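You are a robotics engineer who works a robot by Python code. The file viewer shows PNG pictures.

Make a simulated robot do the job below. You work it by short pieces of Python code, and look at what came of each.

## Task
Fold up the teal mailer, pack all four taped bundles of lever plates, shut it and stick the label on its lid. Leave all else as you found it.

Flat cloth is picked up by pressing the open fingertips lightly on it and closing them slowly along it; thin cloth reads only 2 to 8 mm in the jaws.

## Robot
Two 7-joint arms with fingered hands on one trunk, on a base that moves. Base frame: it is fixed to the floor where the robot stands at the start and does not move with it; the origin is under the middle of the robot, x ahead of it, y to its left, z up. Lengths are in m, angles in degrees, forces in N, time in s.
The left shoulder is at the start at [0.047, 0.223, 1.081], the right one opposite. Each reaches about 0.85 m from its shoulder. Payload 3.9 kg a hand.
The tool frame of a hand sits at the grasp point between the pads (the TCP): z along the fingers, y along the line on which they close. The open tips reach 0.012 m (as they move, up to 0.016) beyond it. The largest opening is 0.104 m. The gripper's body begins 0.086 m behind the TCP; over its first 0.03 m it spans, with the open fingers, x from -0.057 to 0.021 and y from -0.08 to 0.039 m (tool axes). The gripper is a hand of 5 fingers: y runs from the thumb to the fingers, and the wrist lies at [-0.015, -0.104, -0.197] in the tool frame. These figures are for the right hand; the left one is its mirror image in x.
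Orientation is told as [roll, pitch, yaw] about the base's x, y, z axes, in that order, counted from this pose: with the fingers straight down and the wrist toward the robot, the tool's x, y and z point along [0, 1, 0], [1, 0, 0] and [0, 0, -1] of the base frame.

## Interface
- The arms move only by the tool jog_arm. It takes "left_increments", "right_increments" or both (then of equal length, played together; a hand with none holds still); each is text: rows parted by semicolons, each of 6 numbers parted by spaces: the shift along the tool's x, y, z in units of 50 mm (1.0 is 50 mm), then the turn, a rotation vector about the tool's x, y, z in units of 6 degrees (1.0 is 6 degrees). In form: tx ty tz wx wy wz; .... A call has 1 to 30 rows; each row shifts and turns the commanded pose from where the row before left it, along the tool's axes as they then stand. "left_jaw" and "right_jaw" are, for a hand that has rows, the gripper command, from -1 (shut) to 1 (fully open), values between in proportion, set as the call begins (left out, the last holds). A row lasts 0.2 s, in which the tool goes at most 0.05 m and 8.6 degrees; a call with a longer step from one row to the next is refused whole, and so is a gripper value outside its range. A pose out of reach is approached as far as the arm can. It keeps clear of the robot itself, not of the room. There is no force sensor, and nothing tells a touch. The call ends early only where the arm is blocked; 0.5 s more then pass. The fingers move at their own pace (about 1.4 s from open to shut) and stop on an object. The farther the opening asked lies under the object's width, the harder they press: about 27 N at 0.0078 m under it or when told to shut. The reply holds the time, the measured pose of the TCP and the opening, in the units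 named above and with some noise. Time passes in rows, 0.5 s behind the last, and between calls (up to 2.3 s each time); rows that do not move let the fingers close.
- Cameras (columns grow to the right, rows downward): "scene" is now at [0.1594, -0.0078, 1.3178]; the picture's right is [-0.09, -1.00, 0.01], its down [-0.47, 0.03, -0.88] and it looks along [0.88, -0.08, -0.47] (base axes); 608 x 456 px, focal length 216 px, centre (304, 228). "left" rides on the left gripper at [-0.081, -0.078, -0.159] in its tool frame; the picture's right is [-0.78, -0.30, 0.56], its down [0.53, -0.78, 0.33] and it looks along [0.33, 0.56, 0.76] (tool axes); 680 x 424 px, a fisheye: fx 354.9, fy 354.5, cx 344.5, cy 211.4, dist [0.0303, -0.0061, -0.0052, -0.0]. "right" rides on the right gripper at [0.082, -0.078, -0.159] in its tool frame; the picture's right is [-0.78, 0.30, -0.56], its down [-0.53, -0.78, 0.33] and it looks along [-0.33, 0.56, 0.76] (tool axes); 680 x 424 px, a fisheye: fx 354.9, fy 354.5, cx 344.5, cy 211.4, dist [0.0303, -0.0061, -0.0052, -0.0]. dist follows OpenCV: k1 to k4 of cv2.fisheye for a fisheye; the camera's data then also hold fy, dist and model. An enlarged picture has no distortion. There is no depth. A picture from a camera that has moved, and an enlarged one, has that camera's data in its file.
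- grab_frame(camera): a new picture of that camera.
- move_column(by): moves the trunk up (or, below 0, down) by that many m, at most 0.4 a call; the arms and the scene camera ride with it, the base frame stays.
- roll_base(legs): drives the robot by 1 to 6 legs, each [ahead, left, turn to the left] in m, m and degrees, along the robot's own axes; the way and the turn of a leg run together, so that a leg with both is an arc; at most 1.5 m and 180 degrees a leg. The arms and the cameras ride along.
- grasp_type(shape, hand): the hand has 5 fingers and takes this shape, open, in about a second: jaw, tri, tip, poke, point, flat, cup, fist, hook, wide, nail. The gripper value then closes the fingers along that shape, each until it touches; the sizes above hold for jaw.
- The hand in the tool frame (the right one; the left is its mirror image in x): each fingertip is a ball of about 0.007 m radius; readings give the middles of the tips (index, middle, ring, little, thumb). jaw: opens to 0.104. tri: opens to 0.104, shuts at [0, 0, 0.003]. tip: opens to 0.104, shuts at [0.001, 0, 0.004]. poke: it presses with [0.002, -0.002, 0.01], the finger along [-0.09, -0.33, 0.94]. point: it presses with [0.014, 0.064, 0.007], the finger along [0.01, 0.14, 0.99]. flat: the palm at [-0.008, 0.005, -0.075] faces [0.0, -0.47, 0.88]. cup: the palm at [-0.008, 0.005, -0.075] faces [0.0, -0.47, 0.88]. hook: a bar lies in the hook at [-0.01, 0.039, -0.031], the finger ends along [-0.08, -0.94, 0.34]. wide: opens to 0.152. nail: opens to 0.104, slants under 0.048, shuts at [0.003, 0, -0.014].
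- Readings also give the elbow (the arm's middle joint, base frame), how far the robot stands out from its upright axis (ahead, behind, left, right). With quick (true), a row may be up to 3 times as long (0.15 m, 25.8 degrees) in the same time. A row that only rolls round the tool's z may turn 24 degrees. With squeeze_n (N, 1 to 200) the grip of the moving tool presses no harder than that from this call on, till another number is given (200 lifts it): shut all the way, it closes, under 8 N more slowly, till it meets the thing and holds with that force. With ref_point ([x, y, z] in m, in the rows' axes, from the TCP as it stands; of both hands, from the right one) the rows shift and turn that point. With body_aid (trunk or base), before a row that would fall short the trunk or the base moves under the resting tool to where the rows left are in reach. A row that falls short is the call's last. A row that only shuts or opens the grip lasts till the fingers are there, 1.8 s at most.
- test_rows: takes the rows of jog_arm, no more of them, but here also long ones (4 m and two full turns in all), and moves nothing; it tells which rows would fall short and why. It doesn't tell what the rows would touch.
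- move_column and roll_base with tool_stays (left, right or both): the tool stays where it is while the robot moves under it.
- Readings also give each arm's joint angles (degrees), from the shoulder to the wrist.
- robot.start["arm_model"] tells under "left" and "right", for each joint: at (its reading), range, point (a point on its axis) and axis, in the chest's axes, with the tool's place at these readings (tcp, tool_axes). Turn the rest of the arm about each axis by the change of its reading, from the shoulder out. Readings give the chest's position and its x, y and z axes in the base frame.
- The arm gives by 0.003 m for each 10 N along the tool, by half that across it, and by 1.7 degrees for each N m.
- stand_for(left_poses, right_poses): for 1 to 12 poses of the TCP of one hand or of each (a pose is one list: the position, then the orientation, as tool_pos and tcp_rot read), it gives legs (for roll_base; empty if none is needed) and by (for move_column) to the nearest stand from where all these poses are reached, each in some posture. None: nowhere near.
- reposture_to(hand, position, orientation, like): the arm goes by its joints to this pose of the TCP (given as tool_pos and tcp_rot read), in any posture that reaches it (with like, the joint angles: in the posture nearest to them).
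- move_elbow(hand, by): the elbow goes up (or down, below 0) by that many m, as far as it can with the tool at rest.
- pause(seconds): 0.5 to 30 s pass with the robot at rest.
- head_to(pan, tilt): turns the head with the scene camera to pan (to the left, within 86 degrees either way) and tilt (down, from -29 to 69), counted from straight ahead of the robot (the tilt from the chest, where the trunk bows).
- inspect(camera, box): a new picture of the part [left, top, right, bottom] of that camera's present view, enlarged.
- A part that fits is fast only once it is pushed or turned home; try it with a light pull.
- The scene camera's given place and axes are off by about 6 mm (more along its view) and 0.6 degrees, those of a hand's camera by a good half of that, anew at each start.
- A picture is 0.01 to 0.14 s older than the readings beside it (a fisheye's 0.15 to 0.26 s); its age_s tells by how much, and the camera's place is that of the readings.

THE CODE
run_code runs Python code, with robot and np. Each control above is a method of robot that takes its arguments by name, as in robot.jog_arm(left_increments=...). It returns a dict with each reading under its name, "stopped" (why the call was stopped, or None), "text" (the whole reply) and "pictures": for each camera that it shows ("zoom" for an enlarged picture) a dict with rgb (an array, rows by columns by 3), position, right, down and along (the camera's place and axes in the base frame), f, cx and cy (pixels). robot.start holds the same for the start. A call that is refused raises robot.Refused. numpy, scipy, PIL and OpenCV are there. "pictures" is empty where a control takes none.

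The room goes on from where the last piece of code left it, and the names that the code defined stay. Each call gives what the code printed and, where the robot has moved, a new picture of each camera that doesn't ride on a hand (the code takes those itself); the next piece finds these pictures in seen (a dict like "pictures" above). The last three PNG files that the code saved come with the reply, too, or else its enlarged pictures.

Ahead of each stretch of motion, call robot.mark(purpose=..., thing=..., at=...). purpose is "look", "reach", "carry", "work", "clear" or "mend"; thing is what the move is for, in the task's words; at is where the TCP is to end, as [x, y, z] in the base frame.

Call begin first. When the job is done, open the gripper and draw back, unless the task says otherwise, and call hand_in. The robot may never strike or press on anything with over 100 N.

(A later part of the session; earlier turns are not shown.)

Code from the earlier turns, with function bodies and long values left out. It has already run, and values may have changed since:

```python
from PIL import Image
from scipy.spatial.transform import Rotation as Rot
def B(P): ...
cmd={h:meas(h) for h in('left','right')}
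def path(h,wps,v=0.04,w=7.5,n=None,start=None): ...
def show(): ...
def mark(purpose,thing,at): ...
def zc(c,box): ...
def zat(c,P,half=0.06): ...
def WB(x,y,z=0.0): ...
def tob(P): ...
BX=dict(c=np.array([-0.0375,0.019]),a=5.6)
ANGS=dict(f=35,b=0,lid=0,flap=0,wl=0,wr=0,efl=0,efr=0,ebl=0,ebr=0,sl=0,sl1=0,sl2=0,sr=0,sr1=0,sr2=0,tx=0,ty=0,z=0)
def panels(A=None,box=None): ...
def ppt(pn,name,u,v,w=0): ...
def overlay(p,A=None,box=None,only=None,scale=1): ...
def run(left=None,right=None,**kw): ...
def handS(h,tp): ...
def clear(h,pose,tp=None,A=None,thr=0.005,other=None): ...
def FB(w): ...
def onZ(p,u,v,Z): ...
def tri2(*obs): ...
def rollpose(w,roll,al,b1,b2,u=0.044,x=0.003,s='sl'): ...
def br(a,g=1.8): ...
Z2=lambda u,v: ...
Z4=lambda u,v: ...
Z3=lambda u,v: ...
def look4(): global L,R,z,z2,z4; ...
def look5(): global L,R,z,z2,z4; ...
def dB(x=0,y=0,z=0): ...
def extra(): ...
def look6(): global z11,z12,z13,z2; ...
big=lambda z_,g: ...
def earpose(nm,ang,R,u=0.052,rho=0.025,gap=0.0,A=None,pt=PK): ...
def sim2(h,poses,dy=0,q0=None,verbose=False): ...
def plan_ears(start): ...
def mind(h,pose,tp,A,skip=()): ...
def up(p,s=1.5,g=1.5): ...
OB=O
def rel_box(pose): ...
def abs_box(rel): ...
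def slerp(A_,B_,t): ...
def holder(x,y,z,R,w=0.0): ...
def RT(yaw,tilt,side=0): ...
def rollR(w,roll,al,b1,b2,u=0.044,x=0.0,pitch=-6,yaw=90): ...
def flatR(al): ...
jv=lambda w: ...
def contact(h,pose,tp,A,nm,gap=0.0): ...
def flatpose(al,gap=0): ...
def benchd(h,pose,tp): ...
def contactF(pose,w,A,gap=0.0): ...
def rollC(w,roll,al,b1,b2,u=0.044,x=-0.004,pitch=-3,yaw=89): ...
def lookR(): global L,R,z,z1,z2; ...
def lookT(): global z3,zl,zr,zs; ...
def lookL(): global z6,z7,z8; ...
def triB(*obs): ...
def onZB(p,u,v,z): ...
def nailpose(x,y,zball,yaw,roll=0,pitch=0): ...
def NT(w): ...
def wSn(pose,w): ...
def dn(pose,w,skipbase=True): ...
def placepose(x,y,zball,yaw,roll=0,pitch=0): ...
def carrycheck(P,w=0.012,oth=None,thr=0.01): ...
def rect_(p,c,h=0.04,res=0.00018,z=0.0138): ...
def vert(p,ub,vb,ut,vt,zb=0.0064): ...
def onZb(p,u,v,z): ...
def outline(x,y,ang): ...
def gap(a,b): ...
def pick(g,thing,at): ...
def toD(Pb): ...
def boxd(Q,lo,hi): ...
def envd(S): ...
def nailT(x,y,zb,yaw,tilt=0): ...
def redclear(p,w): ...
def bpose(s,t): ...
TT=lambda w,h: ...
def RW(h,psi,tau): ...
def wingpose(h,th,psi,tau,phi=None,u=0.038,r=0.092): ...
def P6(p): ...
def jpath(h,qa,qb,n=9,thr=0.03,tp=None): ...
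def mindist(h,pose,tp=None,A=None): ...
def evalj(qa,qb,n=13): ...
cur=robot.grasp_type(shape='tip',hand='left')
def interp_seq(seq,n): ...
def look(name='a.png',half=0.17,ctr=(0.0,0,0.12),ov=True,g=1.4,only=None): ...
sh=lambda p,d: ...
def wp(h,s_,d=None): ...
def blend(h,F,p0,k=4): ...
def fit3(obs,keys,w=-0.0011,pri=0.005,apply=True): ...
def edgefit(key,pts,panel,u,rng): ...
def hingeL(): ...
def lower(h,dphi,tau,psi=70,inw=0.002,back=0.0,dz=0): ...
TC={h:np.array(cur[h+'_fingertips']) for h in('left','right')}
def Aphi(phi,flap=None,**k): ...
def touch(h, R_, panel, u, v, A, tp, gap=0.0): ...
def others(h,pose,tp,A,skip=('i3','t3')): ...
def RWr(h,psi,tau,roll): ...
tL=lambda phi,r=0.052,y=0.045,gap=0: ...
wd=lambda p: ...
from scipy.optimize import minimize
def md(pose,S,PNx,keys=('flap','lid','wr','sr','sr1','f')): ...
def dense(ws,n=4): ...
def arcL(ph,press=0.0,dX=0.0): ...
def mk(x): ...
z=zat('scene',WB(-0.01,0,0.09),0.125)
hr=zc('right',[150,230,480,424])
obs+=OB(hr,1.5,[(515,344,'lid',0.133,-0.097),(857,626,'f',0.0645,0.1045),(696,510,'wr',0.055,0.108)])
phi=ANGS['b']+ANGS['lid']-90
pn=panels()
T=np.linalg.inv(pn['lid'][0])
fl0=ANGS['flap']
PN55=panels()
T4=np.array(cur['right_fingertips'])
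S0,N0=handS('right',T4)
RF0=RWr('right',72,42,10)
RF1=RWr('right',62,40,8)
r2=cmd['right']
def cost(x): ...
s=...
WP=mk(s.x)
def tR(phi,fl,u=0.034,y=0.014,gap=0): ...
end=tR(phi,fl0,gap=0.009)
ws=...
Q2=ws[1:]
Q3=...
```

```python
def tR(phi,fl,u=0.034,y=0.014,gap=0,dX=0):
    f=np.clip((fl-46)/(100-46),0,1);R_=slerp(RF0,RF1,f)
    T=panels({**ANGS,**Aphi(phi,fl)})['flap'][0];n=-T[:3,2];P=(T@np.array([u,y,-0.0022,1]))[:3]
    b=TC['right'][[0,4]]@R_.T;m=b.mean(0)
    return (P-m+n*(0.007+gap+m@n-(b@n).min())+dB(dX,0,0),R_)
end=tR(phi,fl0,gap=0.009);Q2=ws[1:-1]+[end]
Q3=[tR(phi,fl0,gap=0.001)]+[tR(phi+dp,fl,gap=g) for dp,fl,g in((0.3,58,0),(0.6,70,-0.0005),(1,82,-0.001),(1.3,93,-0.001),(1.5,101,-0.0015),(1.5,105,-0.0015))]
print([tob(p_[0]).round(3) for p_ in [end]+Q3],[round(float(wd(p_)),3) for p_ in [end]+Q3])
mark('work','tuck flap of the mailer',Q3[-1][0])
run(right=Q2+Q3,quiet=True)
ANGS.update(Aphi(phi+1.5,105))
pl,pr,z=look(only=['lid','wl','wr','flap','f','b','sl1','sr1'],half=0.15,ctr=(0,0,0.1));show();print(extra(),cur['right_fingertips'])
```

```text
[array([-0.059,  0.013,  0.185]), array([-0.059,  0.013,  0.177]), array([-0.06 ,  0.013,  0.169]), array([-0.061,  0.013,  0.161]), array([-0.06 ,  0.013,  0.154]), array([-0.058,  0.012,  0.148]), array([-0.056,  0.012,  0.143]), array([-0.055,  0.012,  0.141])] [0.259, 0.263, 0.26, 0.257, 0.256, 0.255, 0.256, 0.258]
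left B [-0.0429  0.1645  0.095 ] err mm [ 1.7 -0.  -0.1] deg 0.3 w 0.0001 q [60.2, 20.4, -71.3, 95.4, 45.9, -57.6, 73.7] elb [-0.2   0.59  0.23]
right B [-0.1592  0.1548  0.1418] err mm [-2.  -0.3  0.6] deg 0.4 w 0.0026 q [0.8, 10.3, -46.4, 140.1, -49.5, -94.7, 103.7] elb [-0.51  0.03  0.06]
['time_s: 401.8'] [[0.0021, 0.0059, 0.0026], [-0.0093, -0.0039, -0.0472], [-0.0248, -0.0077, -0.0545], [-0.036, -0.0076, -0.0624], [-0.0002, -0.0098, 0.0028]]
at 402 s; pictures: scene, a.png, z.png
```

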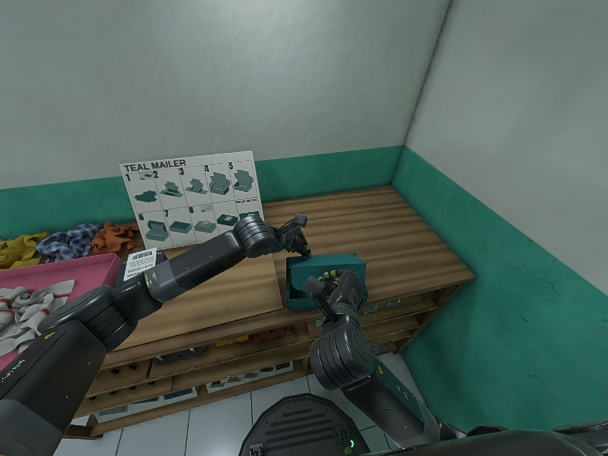

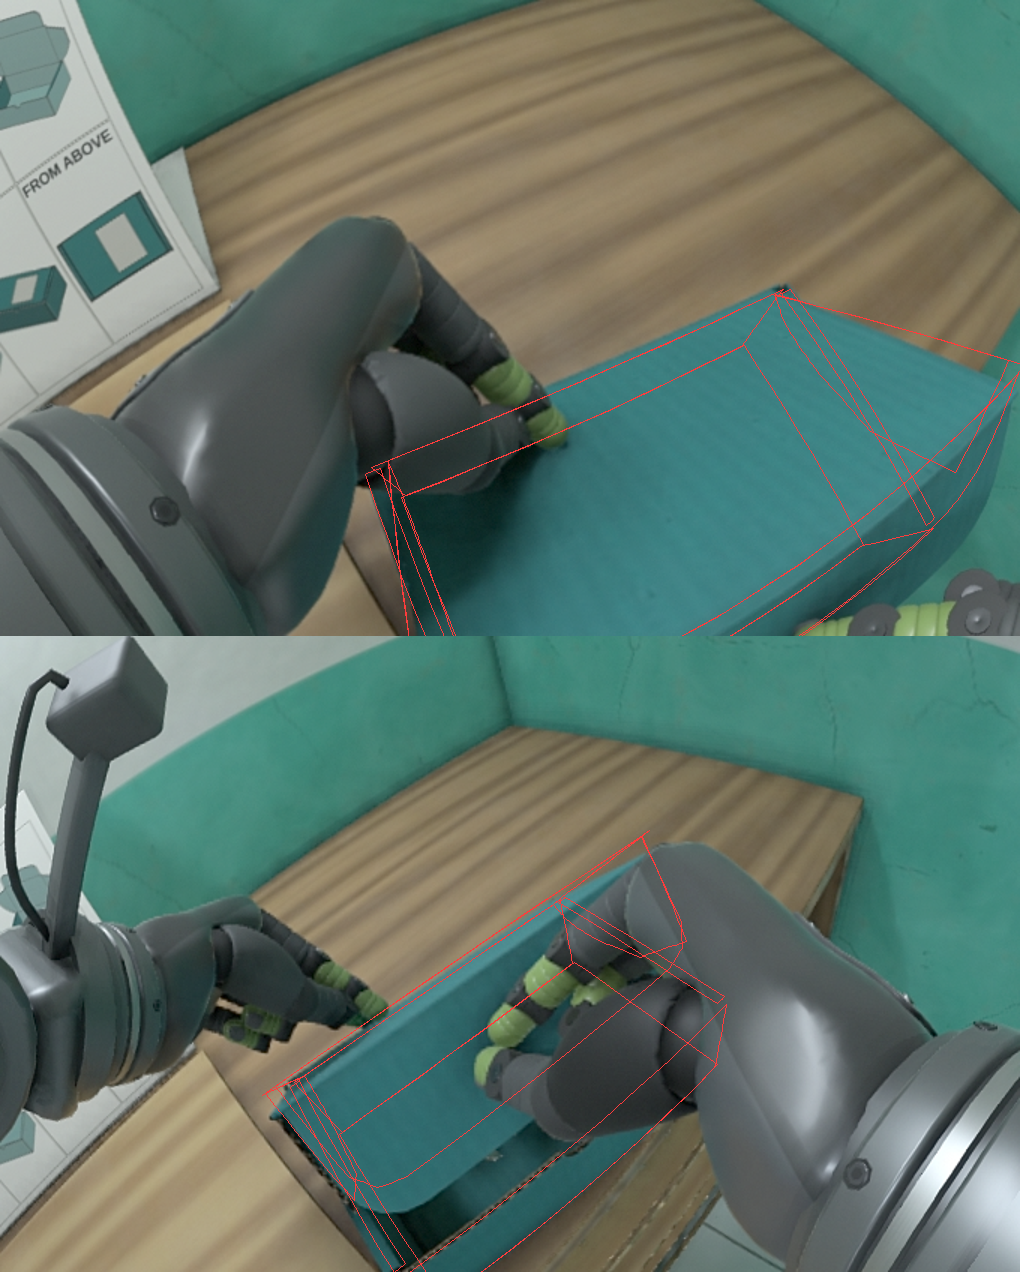

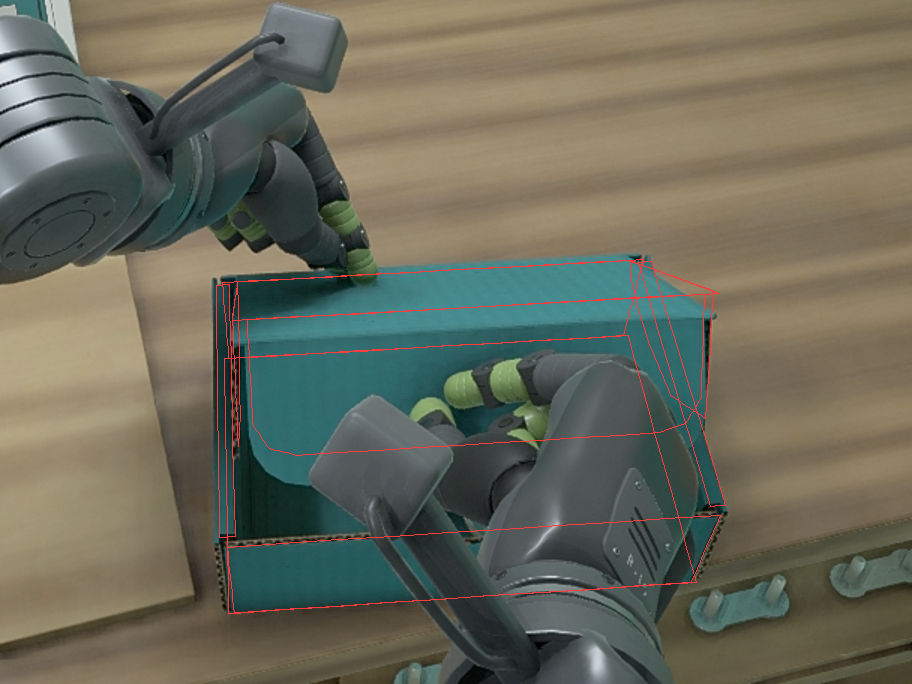

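```python
z=zat('scene',WB(0.0,0,0.09),0.125);Image.fromarray(up(z,2.2,1.7)).save('z.png')
hr=zc('right',[150,230,430,424]);Image.fromarray(up(hr,1.5,1.9)).save('b.png')
hl=zc('left',[460,160,680,424]);Image.fromarray(up(hl,1.2,1.9)).save('a.png')
```

```text
at 406 s; pictures: z.png, b.png, a.png
```

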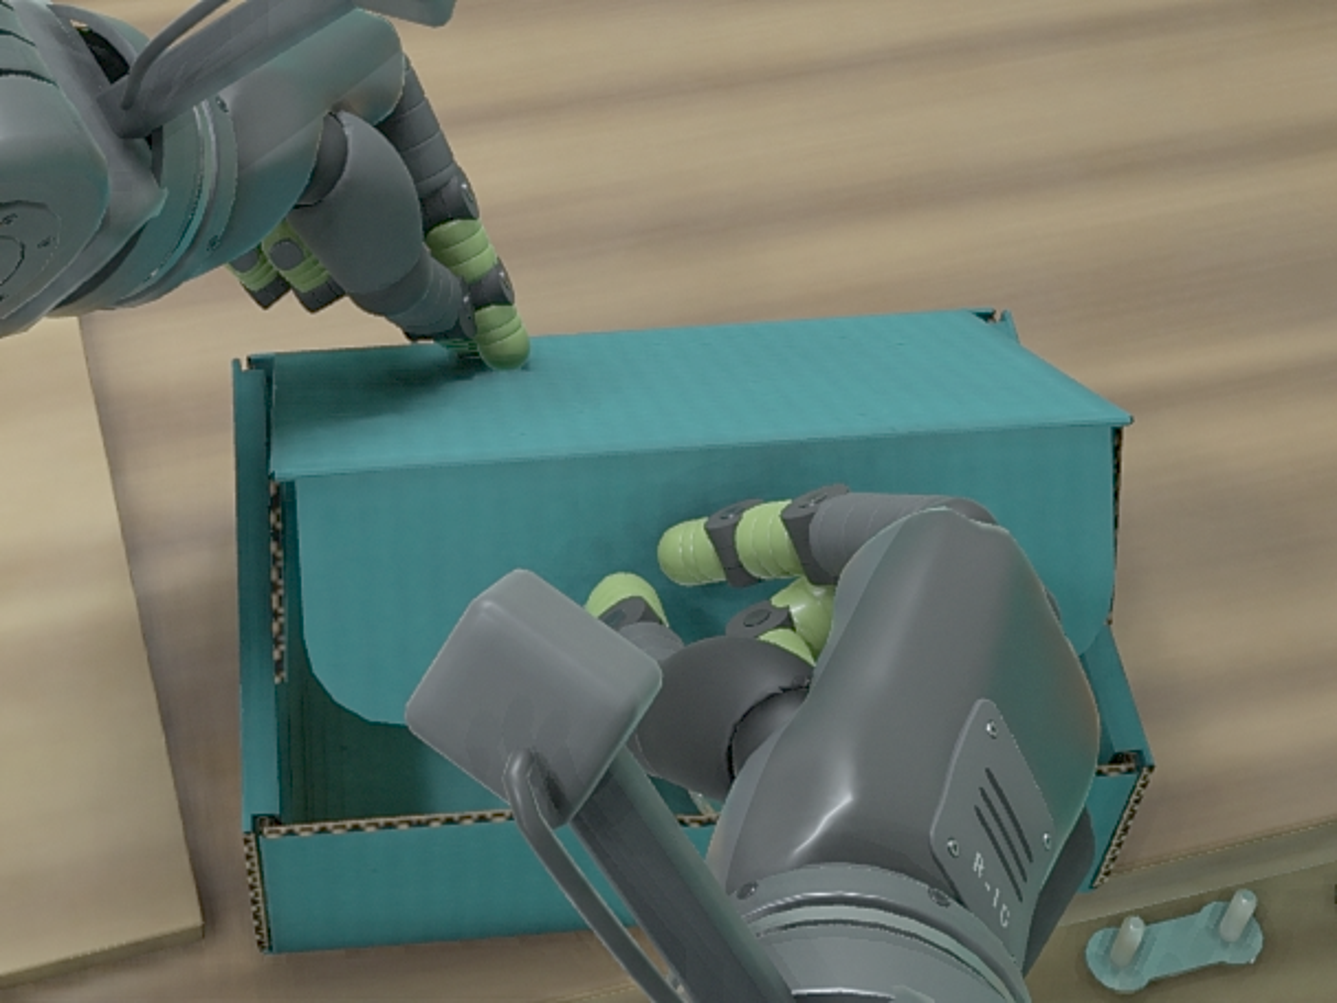

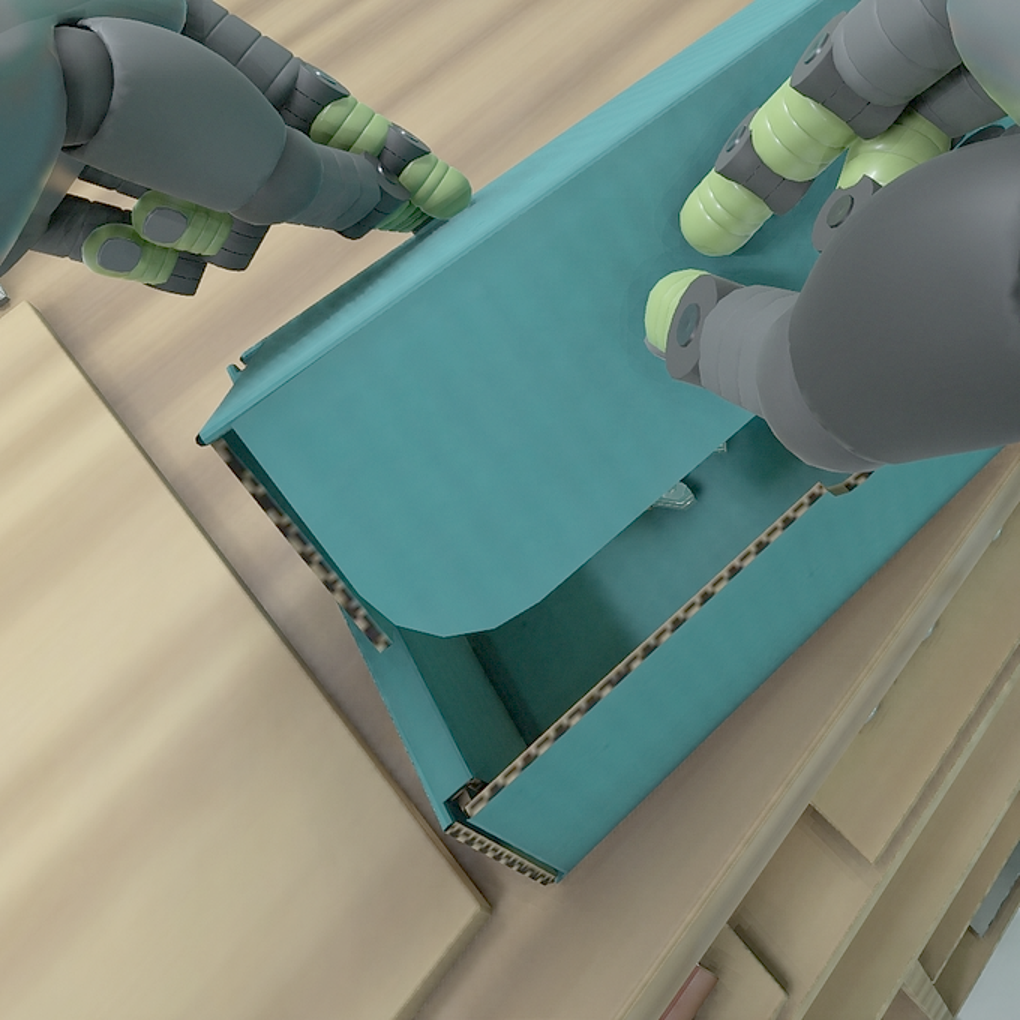

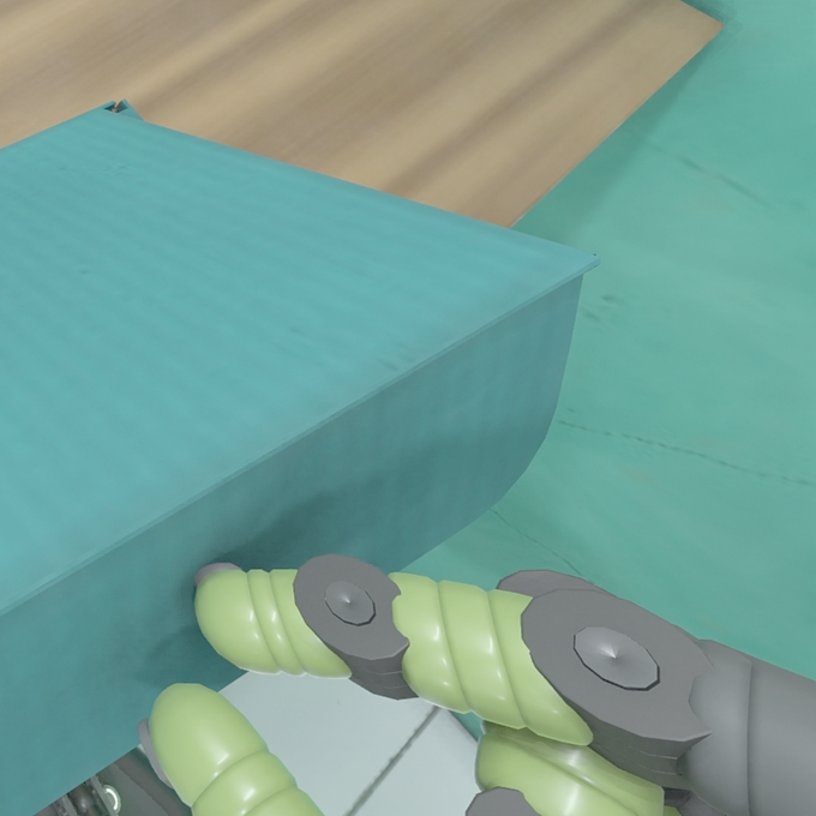

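```python
obs=OB(z,2.2,[(272,476,'lid',0.133,0.097),(1131,421,'lid',0.133,-0.097),(250,360,'b',0.0645,0.1045),(994,314,'b',0.0645,-0.1045),(262,833,'f',0.0645,-0.1045),(1136,768,'f',0.0645,0.1045),(271,950,'f',-0.001,-0.1045),(1090,886,'f',-0.001,0.1045),(372,721,'flap',0.0595,0.074),(280,680,'wl',0.055,-0.108)])
obs+=OB(hr,1.5,[(200,440,'lid',0.133,0.097),(243,358,'b',0.0645,0.1045),(470,810,'f',0.0645,-0.1045),(820,488,'f',0.0645,-0.0112),(383,645,'wl',0.055,-0.108),(492,629,'flap',0.0595,0.074)])
obs+=OB(hl,1.2,[(596,260,'lid',0.133,-0.097),(114,104,'b',0.0645,-0.1045),(497,505,'flap',0.0595,-0.074)])
fit3(obs,['lid','b','flap','wl','f'],pri=0.05);phi=ANGS['b']+ANGS['lid']-90;print(BX,phi)
pn=panels()
for h,nm in(('left','lid'),('right','flap')):
    T=np.linalg.inv(pn[nm][0]);print(h,[(T@np.r_[p_,1])[:3].round(4) for p_ in (np.array(cur[h+'_fingertips'])[[0,4]]@cmd[h][1].T+cmd[h][0])],tob(cmd[h][0]))
print('tip',tob(ppt(pn,'flap',0.0595,0,-0.0022)),'wall',tob(ppt(pn,'f',0.0645,0.03,0)),'hinge',tob(hingeL()[0]))
Image.fromarray(overlay({**hr,'rgb':br(hr['rgb'],1.6)},only=['lid','flap','f','wl','b'],scale=1.5)).save('b.png')
Image.fromarray(overlay({**z,'rgb':br(z['rgb'],1.6)},only=['lid','flap','f','wl','b'],scale=2)).save('z.png')
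```

```text
shift [4.7 0.4 0.4] {'lid': 46.843, 'b': 91.548, 'flap': 92.098, 'wl': 90.18, 'f': 88.085} res [2.5 2.2 1.3 0.3 1.  0.7 0.2 2.6 3.2 0.8 1.8 0.9 0.4 0.9 0.9 5.5 0.7 1.5 4.3]
{'c': array([-0.1005,  0.1341]), 'a': np.float64(-9.307671719067825)} 48.390902234069955
left [array([ 0.0393,  0.0369, -0.0072]), array([ 0.0258,  0.0457, -0.0109])] [0.0503 0.0391 0.0951]
right [array([ 0.0234,  0.0085, -0.0075]), array([ 0.0322,  0.0207, -0.0126])] [-0.0594  0.0116  0.1412]
tip [-0.0722 -0.      0.1105] wall [-0.0707 -0.03    0.0667] hinge [ 0.0668 -0.      0.0667]
at 406 s; pictures: b.png, z.png
```

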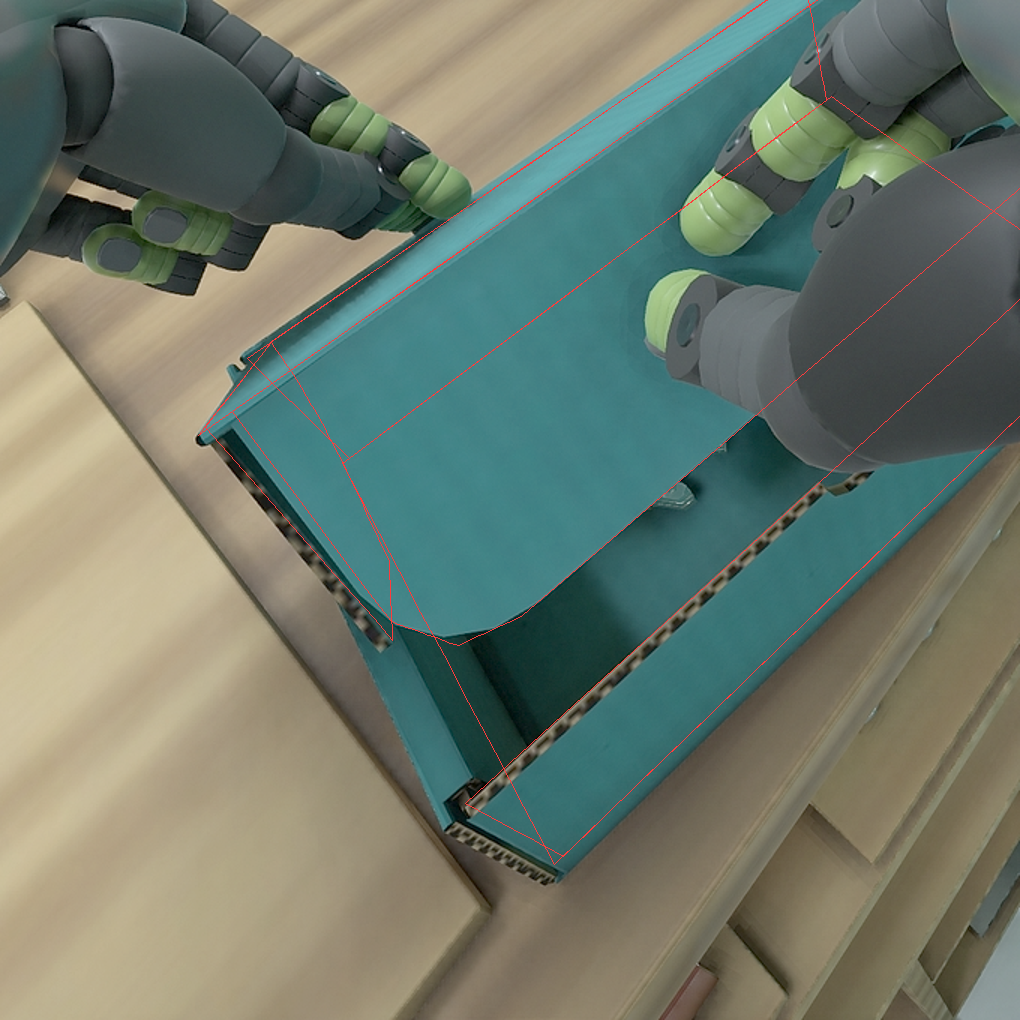

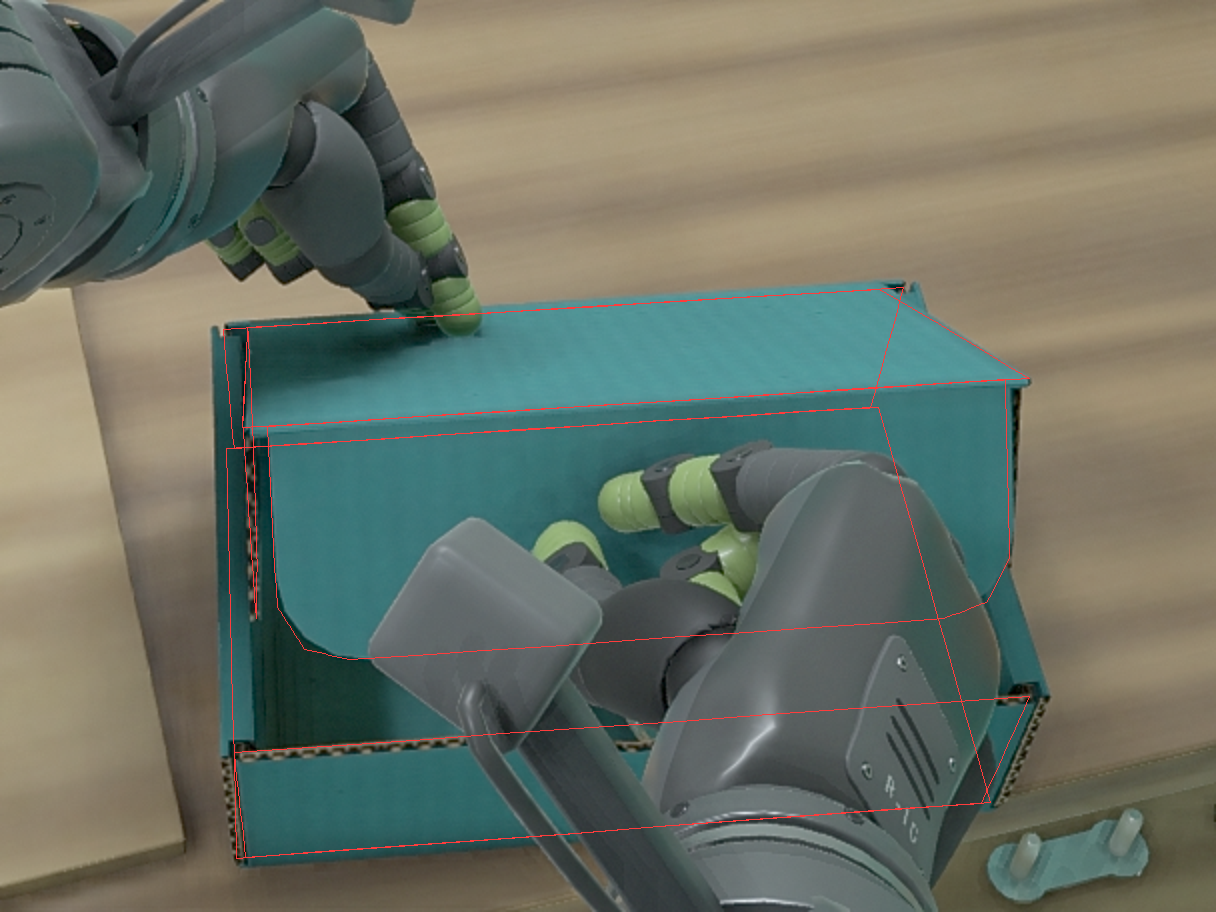

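```python
TC['right']=np.array(cur['right_fingertips']);Rr=cmd['right'][1]
def tI(phi,fl,u,d=0.0,w=-0.0075,R_=None,y=0.0085):
    R_=Rr if R_ is None else R_
    T=panels({**ANGS,**Aphi(phi,fl)})['flap'][0];P=(T@np.array([u,y,w,1]))[:3]+dB(d,0,0)
    return (P-R_@TC['right'][0],R_)
Q=[tI(49,94,0.0255,0.0005),tI(50.5,98,0.03,0.002),tI(52,103,0.034,0.004),tI(53.5,107,0.0365,0.0055),tI(54,108,0.037,0.006)]
print([tob(p_[0]).round(3) for p_ in Q],others('right',tI(54,108,0.037,0),TC['right'],Aphi(54,108)),others('right',tI(48.4,116,0.048,0),TC['right'],Aphi(48.4,116)))
mark('work','tuck flap of the mailer',Q[-1][0])
run(right=Q,quiet=True)
ANGS.update(Aphi(54,108));BX['c']=B(WB(0.006,0))[:2]
def look3(half=0.125):
    z=zat('scene',WB(0.0,0,0.09),half);hr=zc('right',[150,200,430,424]);hl=zc('left',[460,160,680,424])
    Image.fromarray(overlay({**z,'rgb':br(z['rgb'],1.7)},only=['lid','flap','f','wl','b'],scale=2.2)).save('z.png')
    Image.fromarray(overlay({**hr,'rgb':br(hr['rgb'],1.8)},only=['lid','flap','f','wl','b'],scale=1.5)).save('b.png')
    return z,hr,hl
z,hr,hl=look3();show()
```

```text
[array([-0.06 ,  0.012,  0.138]), array([-0.062,  0.012,  0.129]), array([-0.061,  0.012,  0.12 ]), array([-0.06 ,  0.012,  0.113]), array([-0.059,  0.012,  0.111])] (np.float64(0.009923857080153344), 'flap-i2') (np.float64(0.009492721091792833), 'flap-i2')
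left B [-0.0427  0.1647  0.0952] err mm [1.8 0.1 0.1] deg 0.3 w 0.0001 q [60.2, 20.4, -71.3, 95.5, 45.9, -57.6, 73.6] elb [-0.2   0.59  0.23]
right B [-0.1604  0.1539  0.1128] err mm [-3.2 -1.2  1.4] deg 0.2 w 0.0048 q [-2.5, 12.6, -46.3, 136.9, -50.2, -90.1, 109.0] elb [-0.54  0.01  0.06]
at 408 s; pictures: scene, z.png, b.png
```

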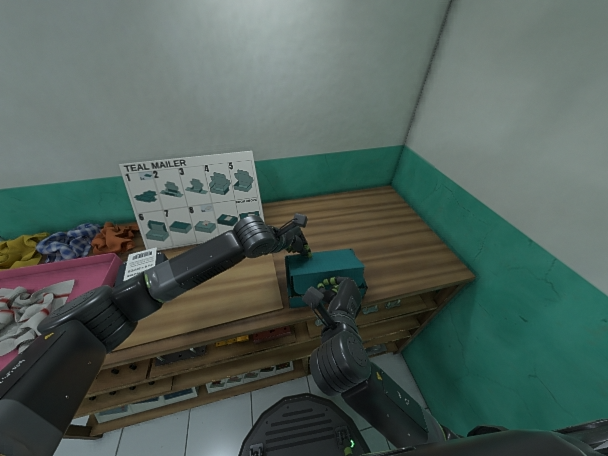

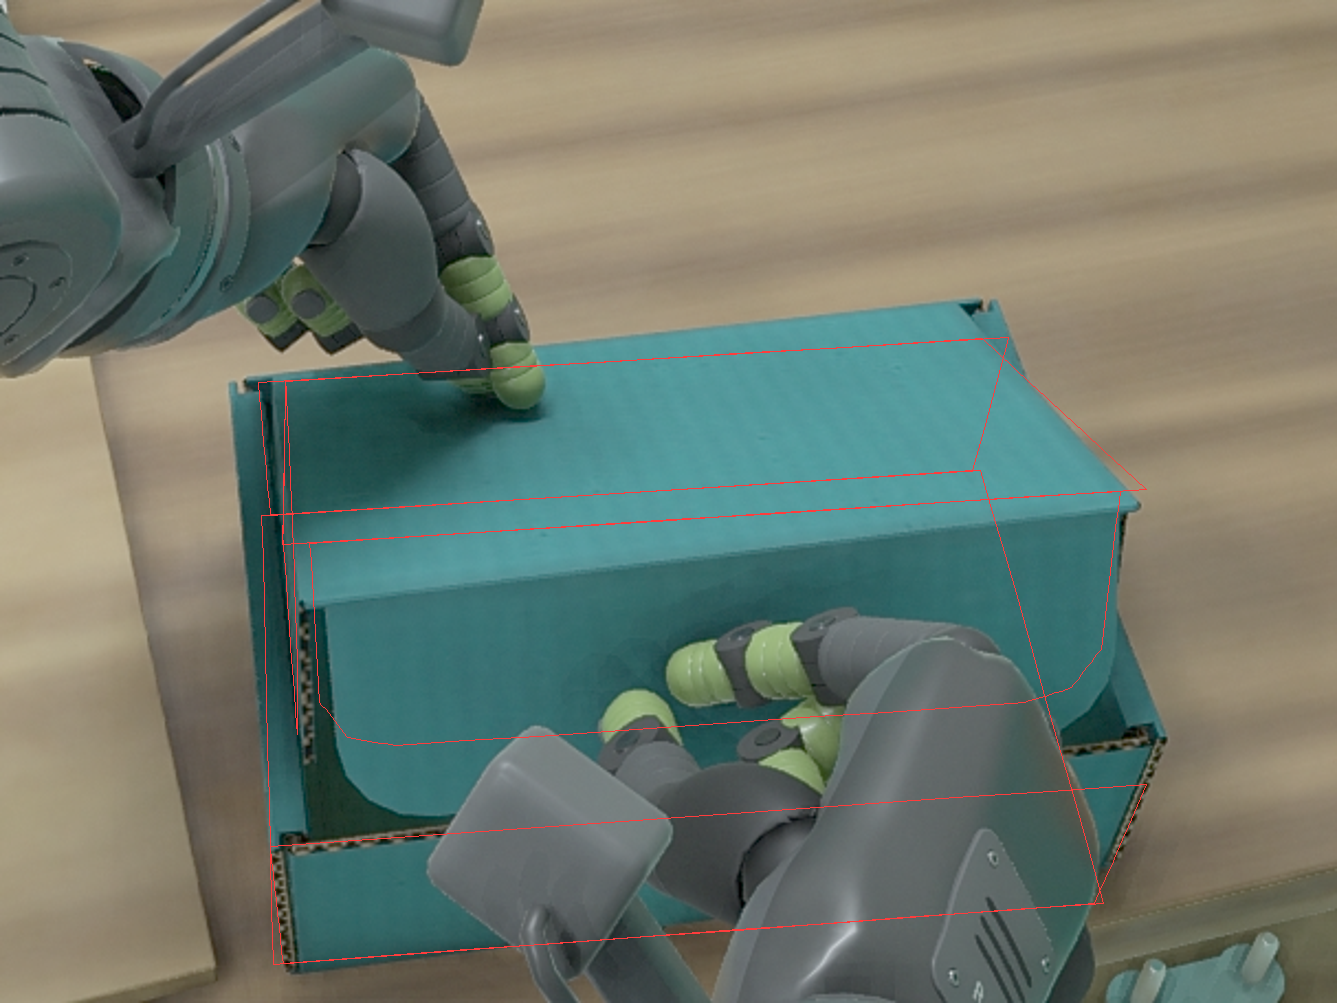

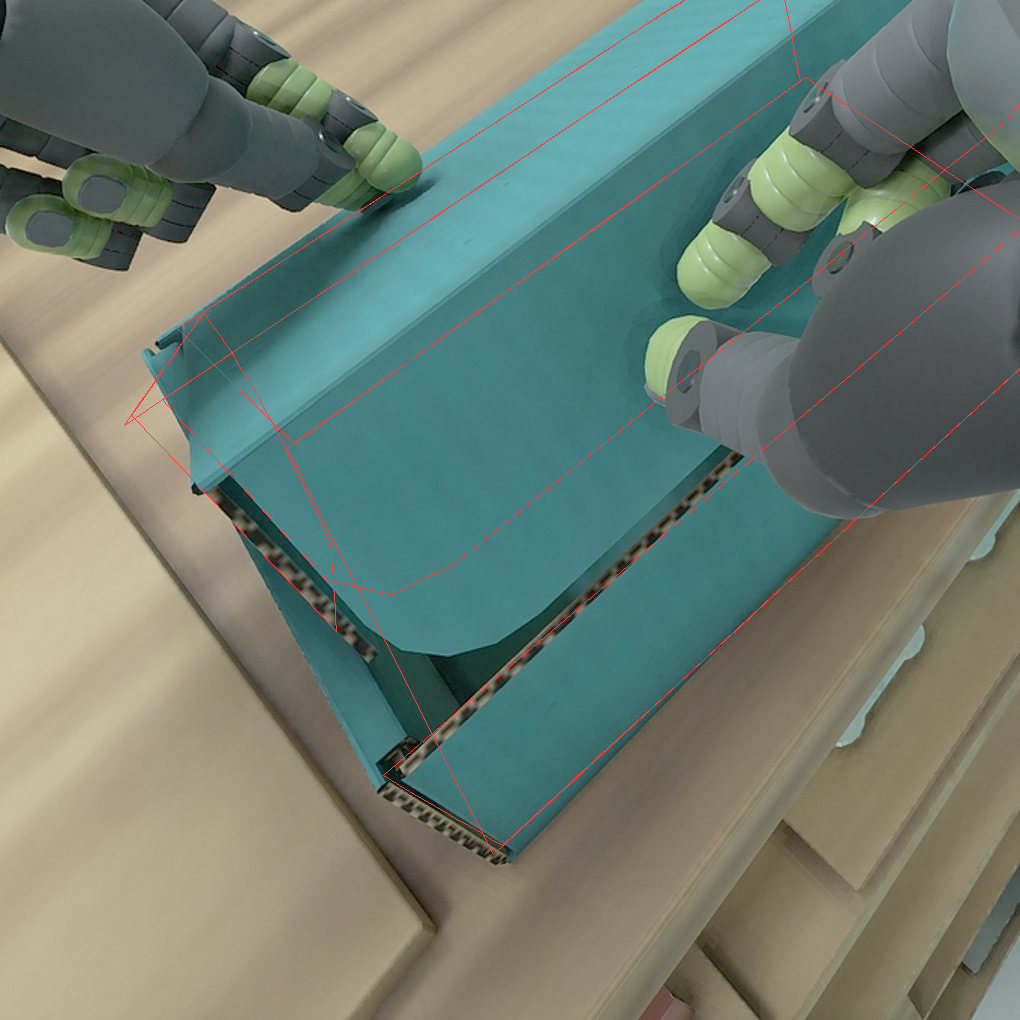

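```python
Image.fromarray(up(hl,1.2,1.9)).save('a.png')
obs=OB(z,2.2,[(302,603,'lid',0.133,0.097),(1139,507,'lid',0.133,-0.097),(247,383,'b',0.0645,0.1045),(979,303,'b',0.0645,-0.1045),(288,850,'f',0.0645,-0.1045),(1148,740,'f',0.0645,0.1045),(298,970,'f',-0.001,-0.1045),(415,815,'flap',0.0595,0.068),(309,760,'wl',0.055,-0.108)])
obs+=OB(hr,1.5,[(195,490,'lid',0.133,0.097),(158,345,'b',0.0645,0.1045),(402,776,'f',0.0645,-0.1045),(374,657,'wl',0.055,-0.108),(496,641,'flap',0.0595,0.068)])
fit3(obs,['lid','b','flap','wl','f'],pri=0.05);phi=ANGS['b']+ANGS['lid']-90;print(BX,phi)
pn=panels()
for h,nm in(('left','lid'),('right','flap')):
    T=np.linalg.inv(pn[nm][0]);print(h,[(T@np.r_[p_,1])[:3].round(4) for p_ in (np.array(cur[h+'_fingertips'])[[0,4]]@cmd[h][1].T+cmd[h][0])],tob(cmd[h][0]))
print('tip',tob(ppt(pn,'flap',0.0595,0,-0.0022)),'wall',tob(ppt(pn,'f',0.0645,0.03,0)),'hinge',tob(hingeL()[0]))
Image.fromarray(overlay({**hr,'rgb':br(hr['rgb'],1.6)},only=['lid','flap','f','wl','b'],scale=1.5)).save('b.png')
Image.fromarray(overlay({**z,'rgb':br(z['rgb'],1.6)},only=['lid','flap','f','wl','b'],scale=2)).save('z.png')
```

```text
shift [5.  1.3 3. ] {'lid': 58.855, 'b': 91.314, 'flap': 96.663, 'wl': 92.148, 'f': 88.557} res [3.  1.  2.3 1.1 2.3 2.4 1.9 4.3 1.7 1.8 1.2 1.4 0.8 9.4]
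{'c': array([-0.0896,  0.1344]), 'a': np.float64(-6.335409712790492)} 60.16961737216499
left [array([ 0.0426,  0.0331, -0.01  ]), array([ 0.0306,  0.0401, -0.01  ])] [0.0415 0.0349 0.0951]
right [array([ 0.0263,  0.0084, -0.0036]), array([ 0.032 ,  0.0225, -0.0126])] [-0.0695  0.0132  0.1114]
tip [-0.0738  0.      0.079 ] wall [-0.0701 -0.03    0.0667] hinge [0.067  0.     0.0667]
at 408 s; pictures: a.png, b.png, z.png
```

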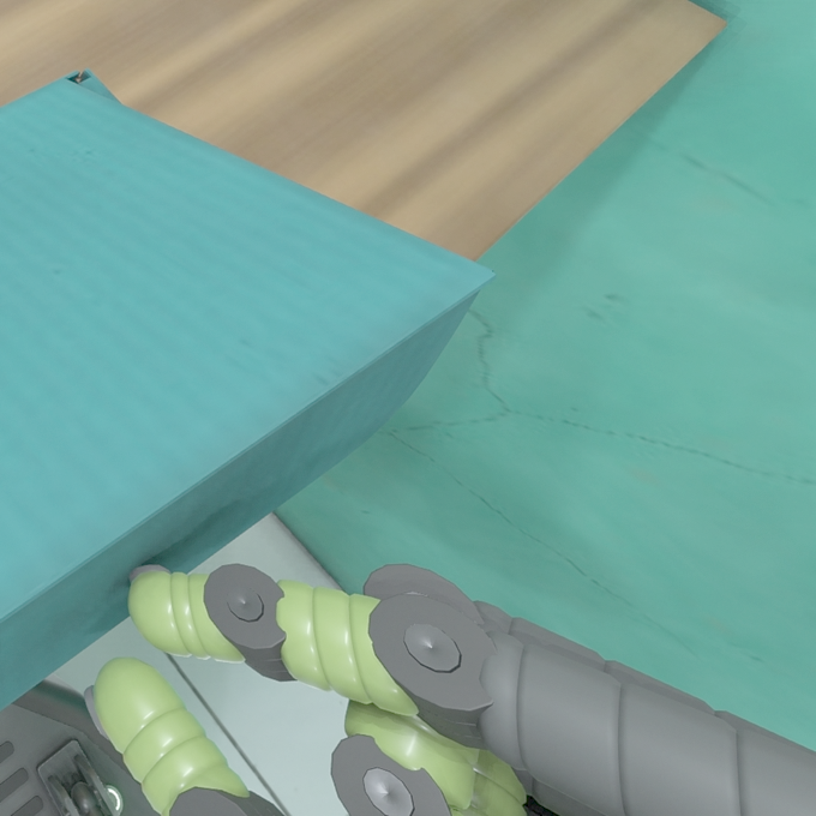

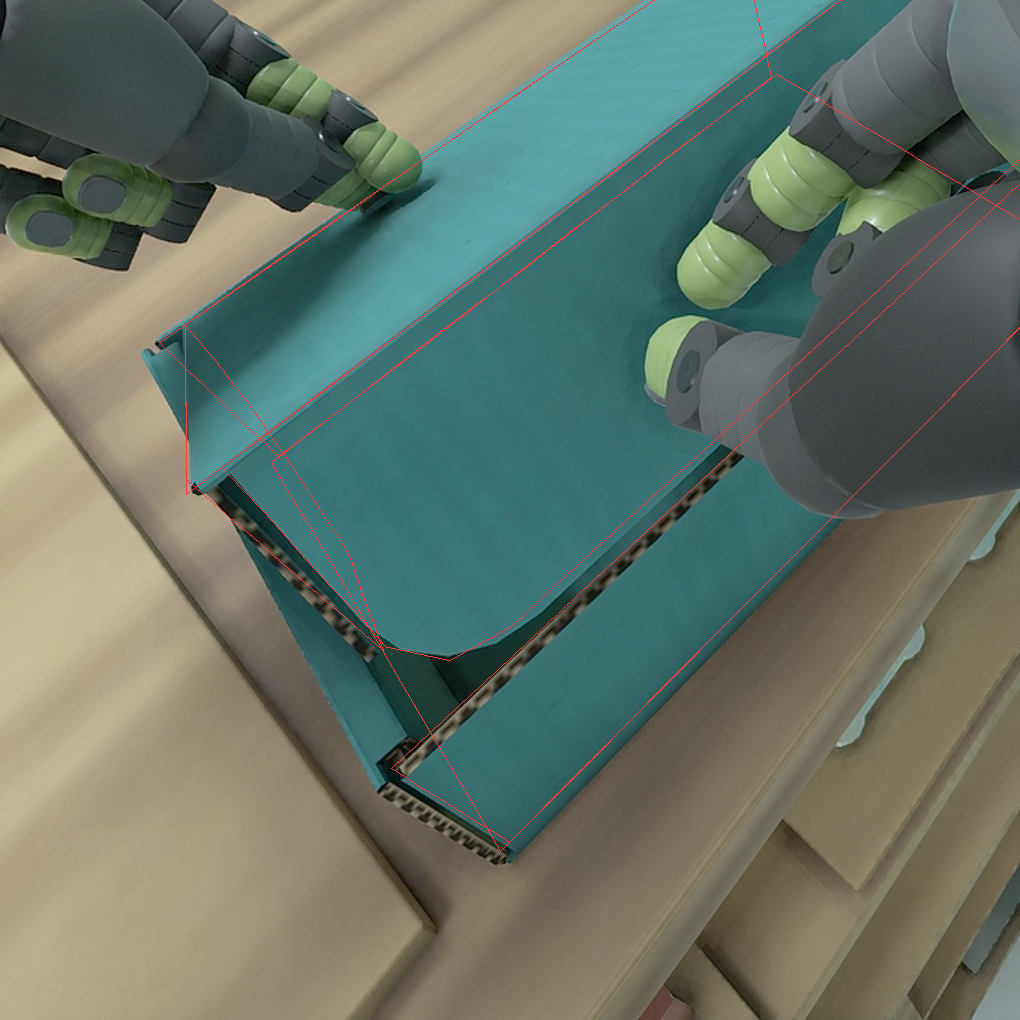

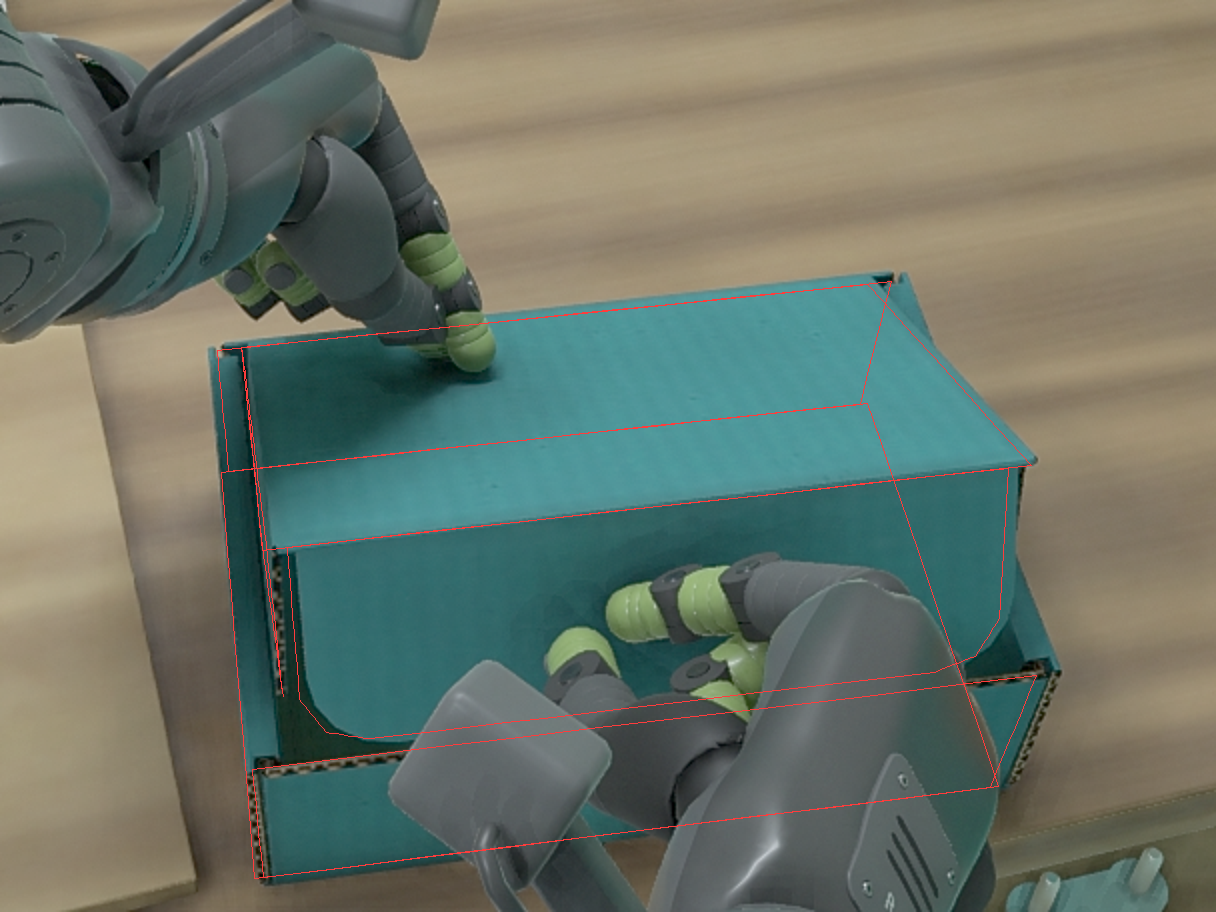

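```python
r0=cmd['right'];l0=cmd['left']
Q=[sh(r0,dB(0.002,0.001,-0.0003)),sh(r0,dB(0.0055,0.003,-0.001)),sh(r0,dB(0.008,0.004,-0.0015))]
Lq=[sh(l0,dB(-0.0007,0,-0.001)),sh(l0,dB(-0.001,0,-0.0015)),sh(l0,dB(-0.001,0,-0.0015))]
run(left=Lq,right=Q,quiet=True)
ANGS['flap']=106
z,hr,hl=look3();show();print(cur['right_fingertips'][0],cur['left_fingertips'])
```

```text
left B [-0.0431  0.1646  0.0954] err mm [ 2.5 -0.1  1.8] deg 0.5 w 0.0001 q [60.2, 20.4, -71.2, 95.7, 45.5, -57.7, 73.8] elb [-0.2   0.58  0.23]
right B [-0.1526  0.1582  0.1099] err mm [-3.7 -0.1 -0. ] deg 0.5 w 0.0041 q [-0.9, 12.2, -46.3, 135.1, -49.4, -90.4, 109.4] elb [-0.53  0.02  0.06]
[0.001, 0.0077, 0.0046] [[-0.0026, -0.0046, 0.0004], [0.0083, -0.0038, -0.0484], [0.0249, -0.007, -0.0549], [0.0365, -0.0082, -0.0622], [0.0065, 0.0055, -0.0009]]
at 411 s; pictures: scene, z.png, b.png
```

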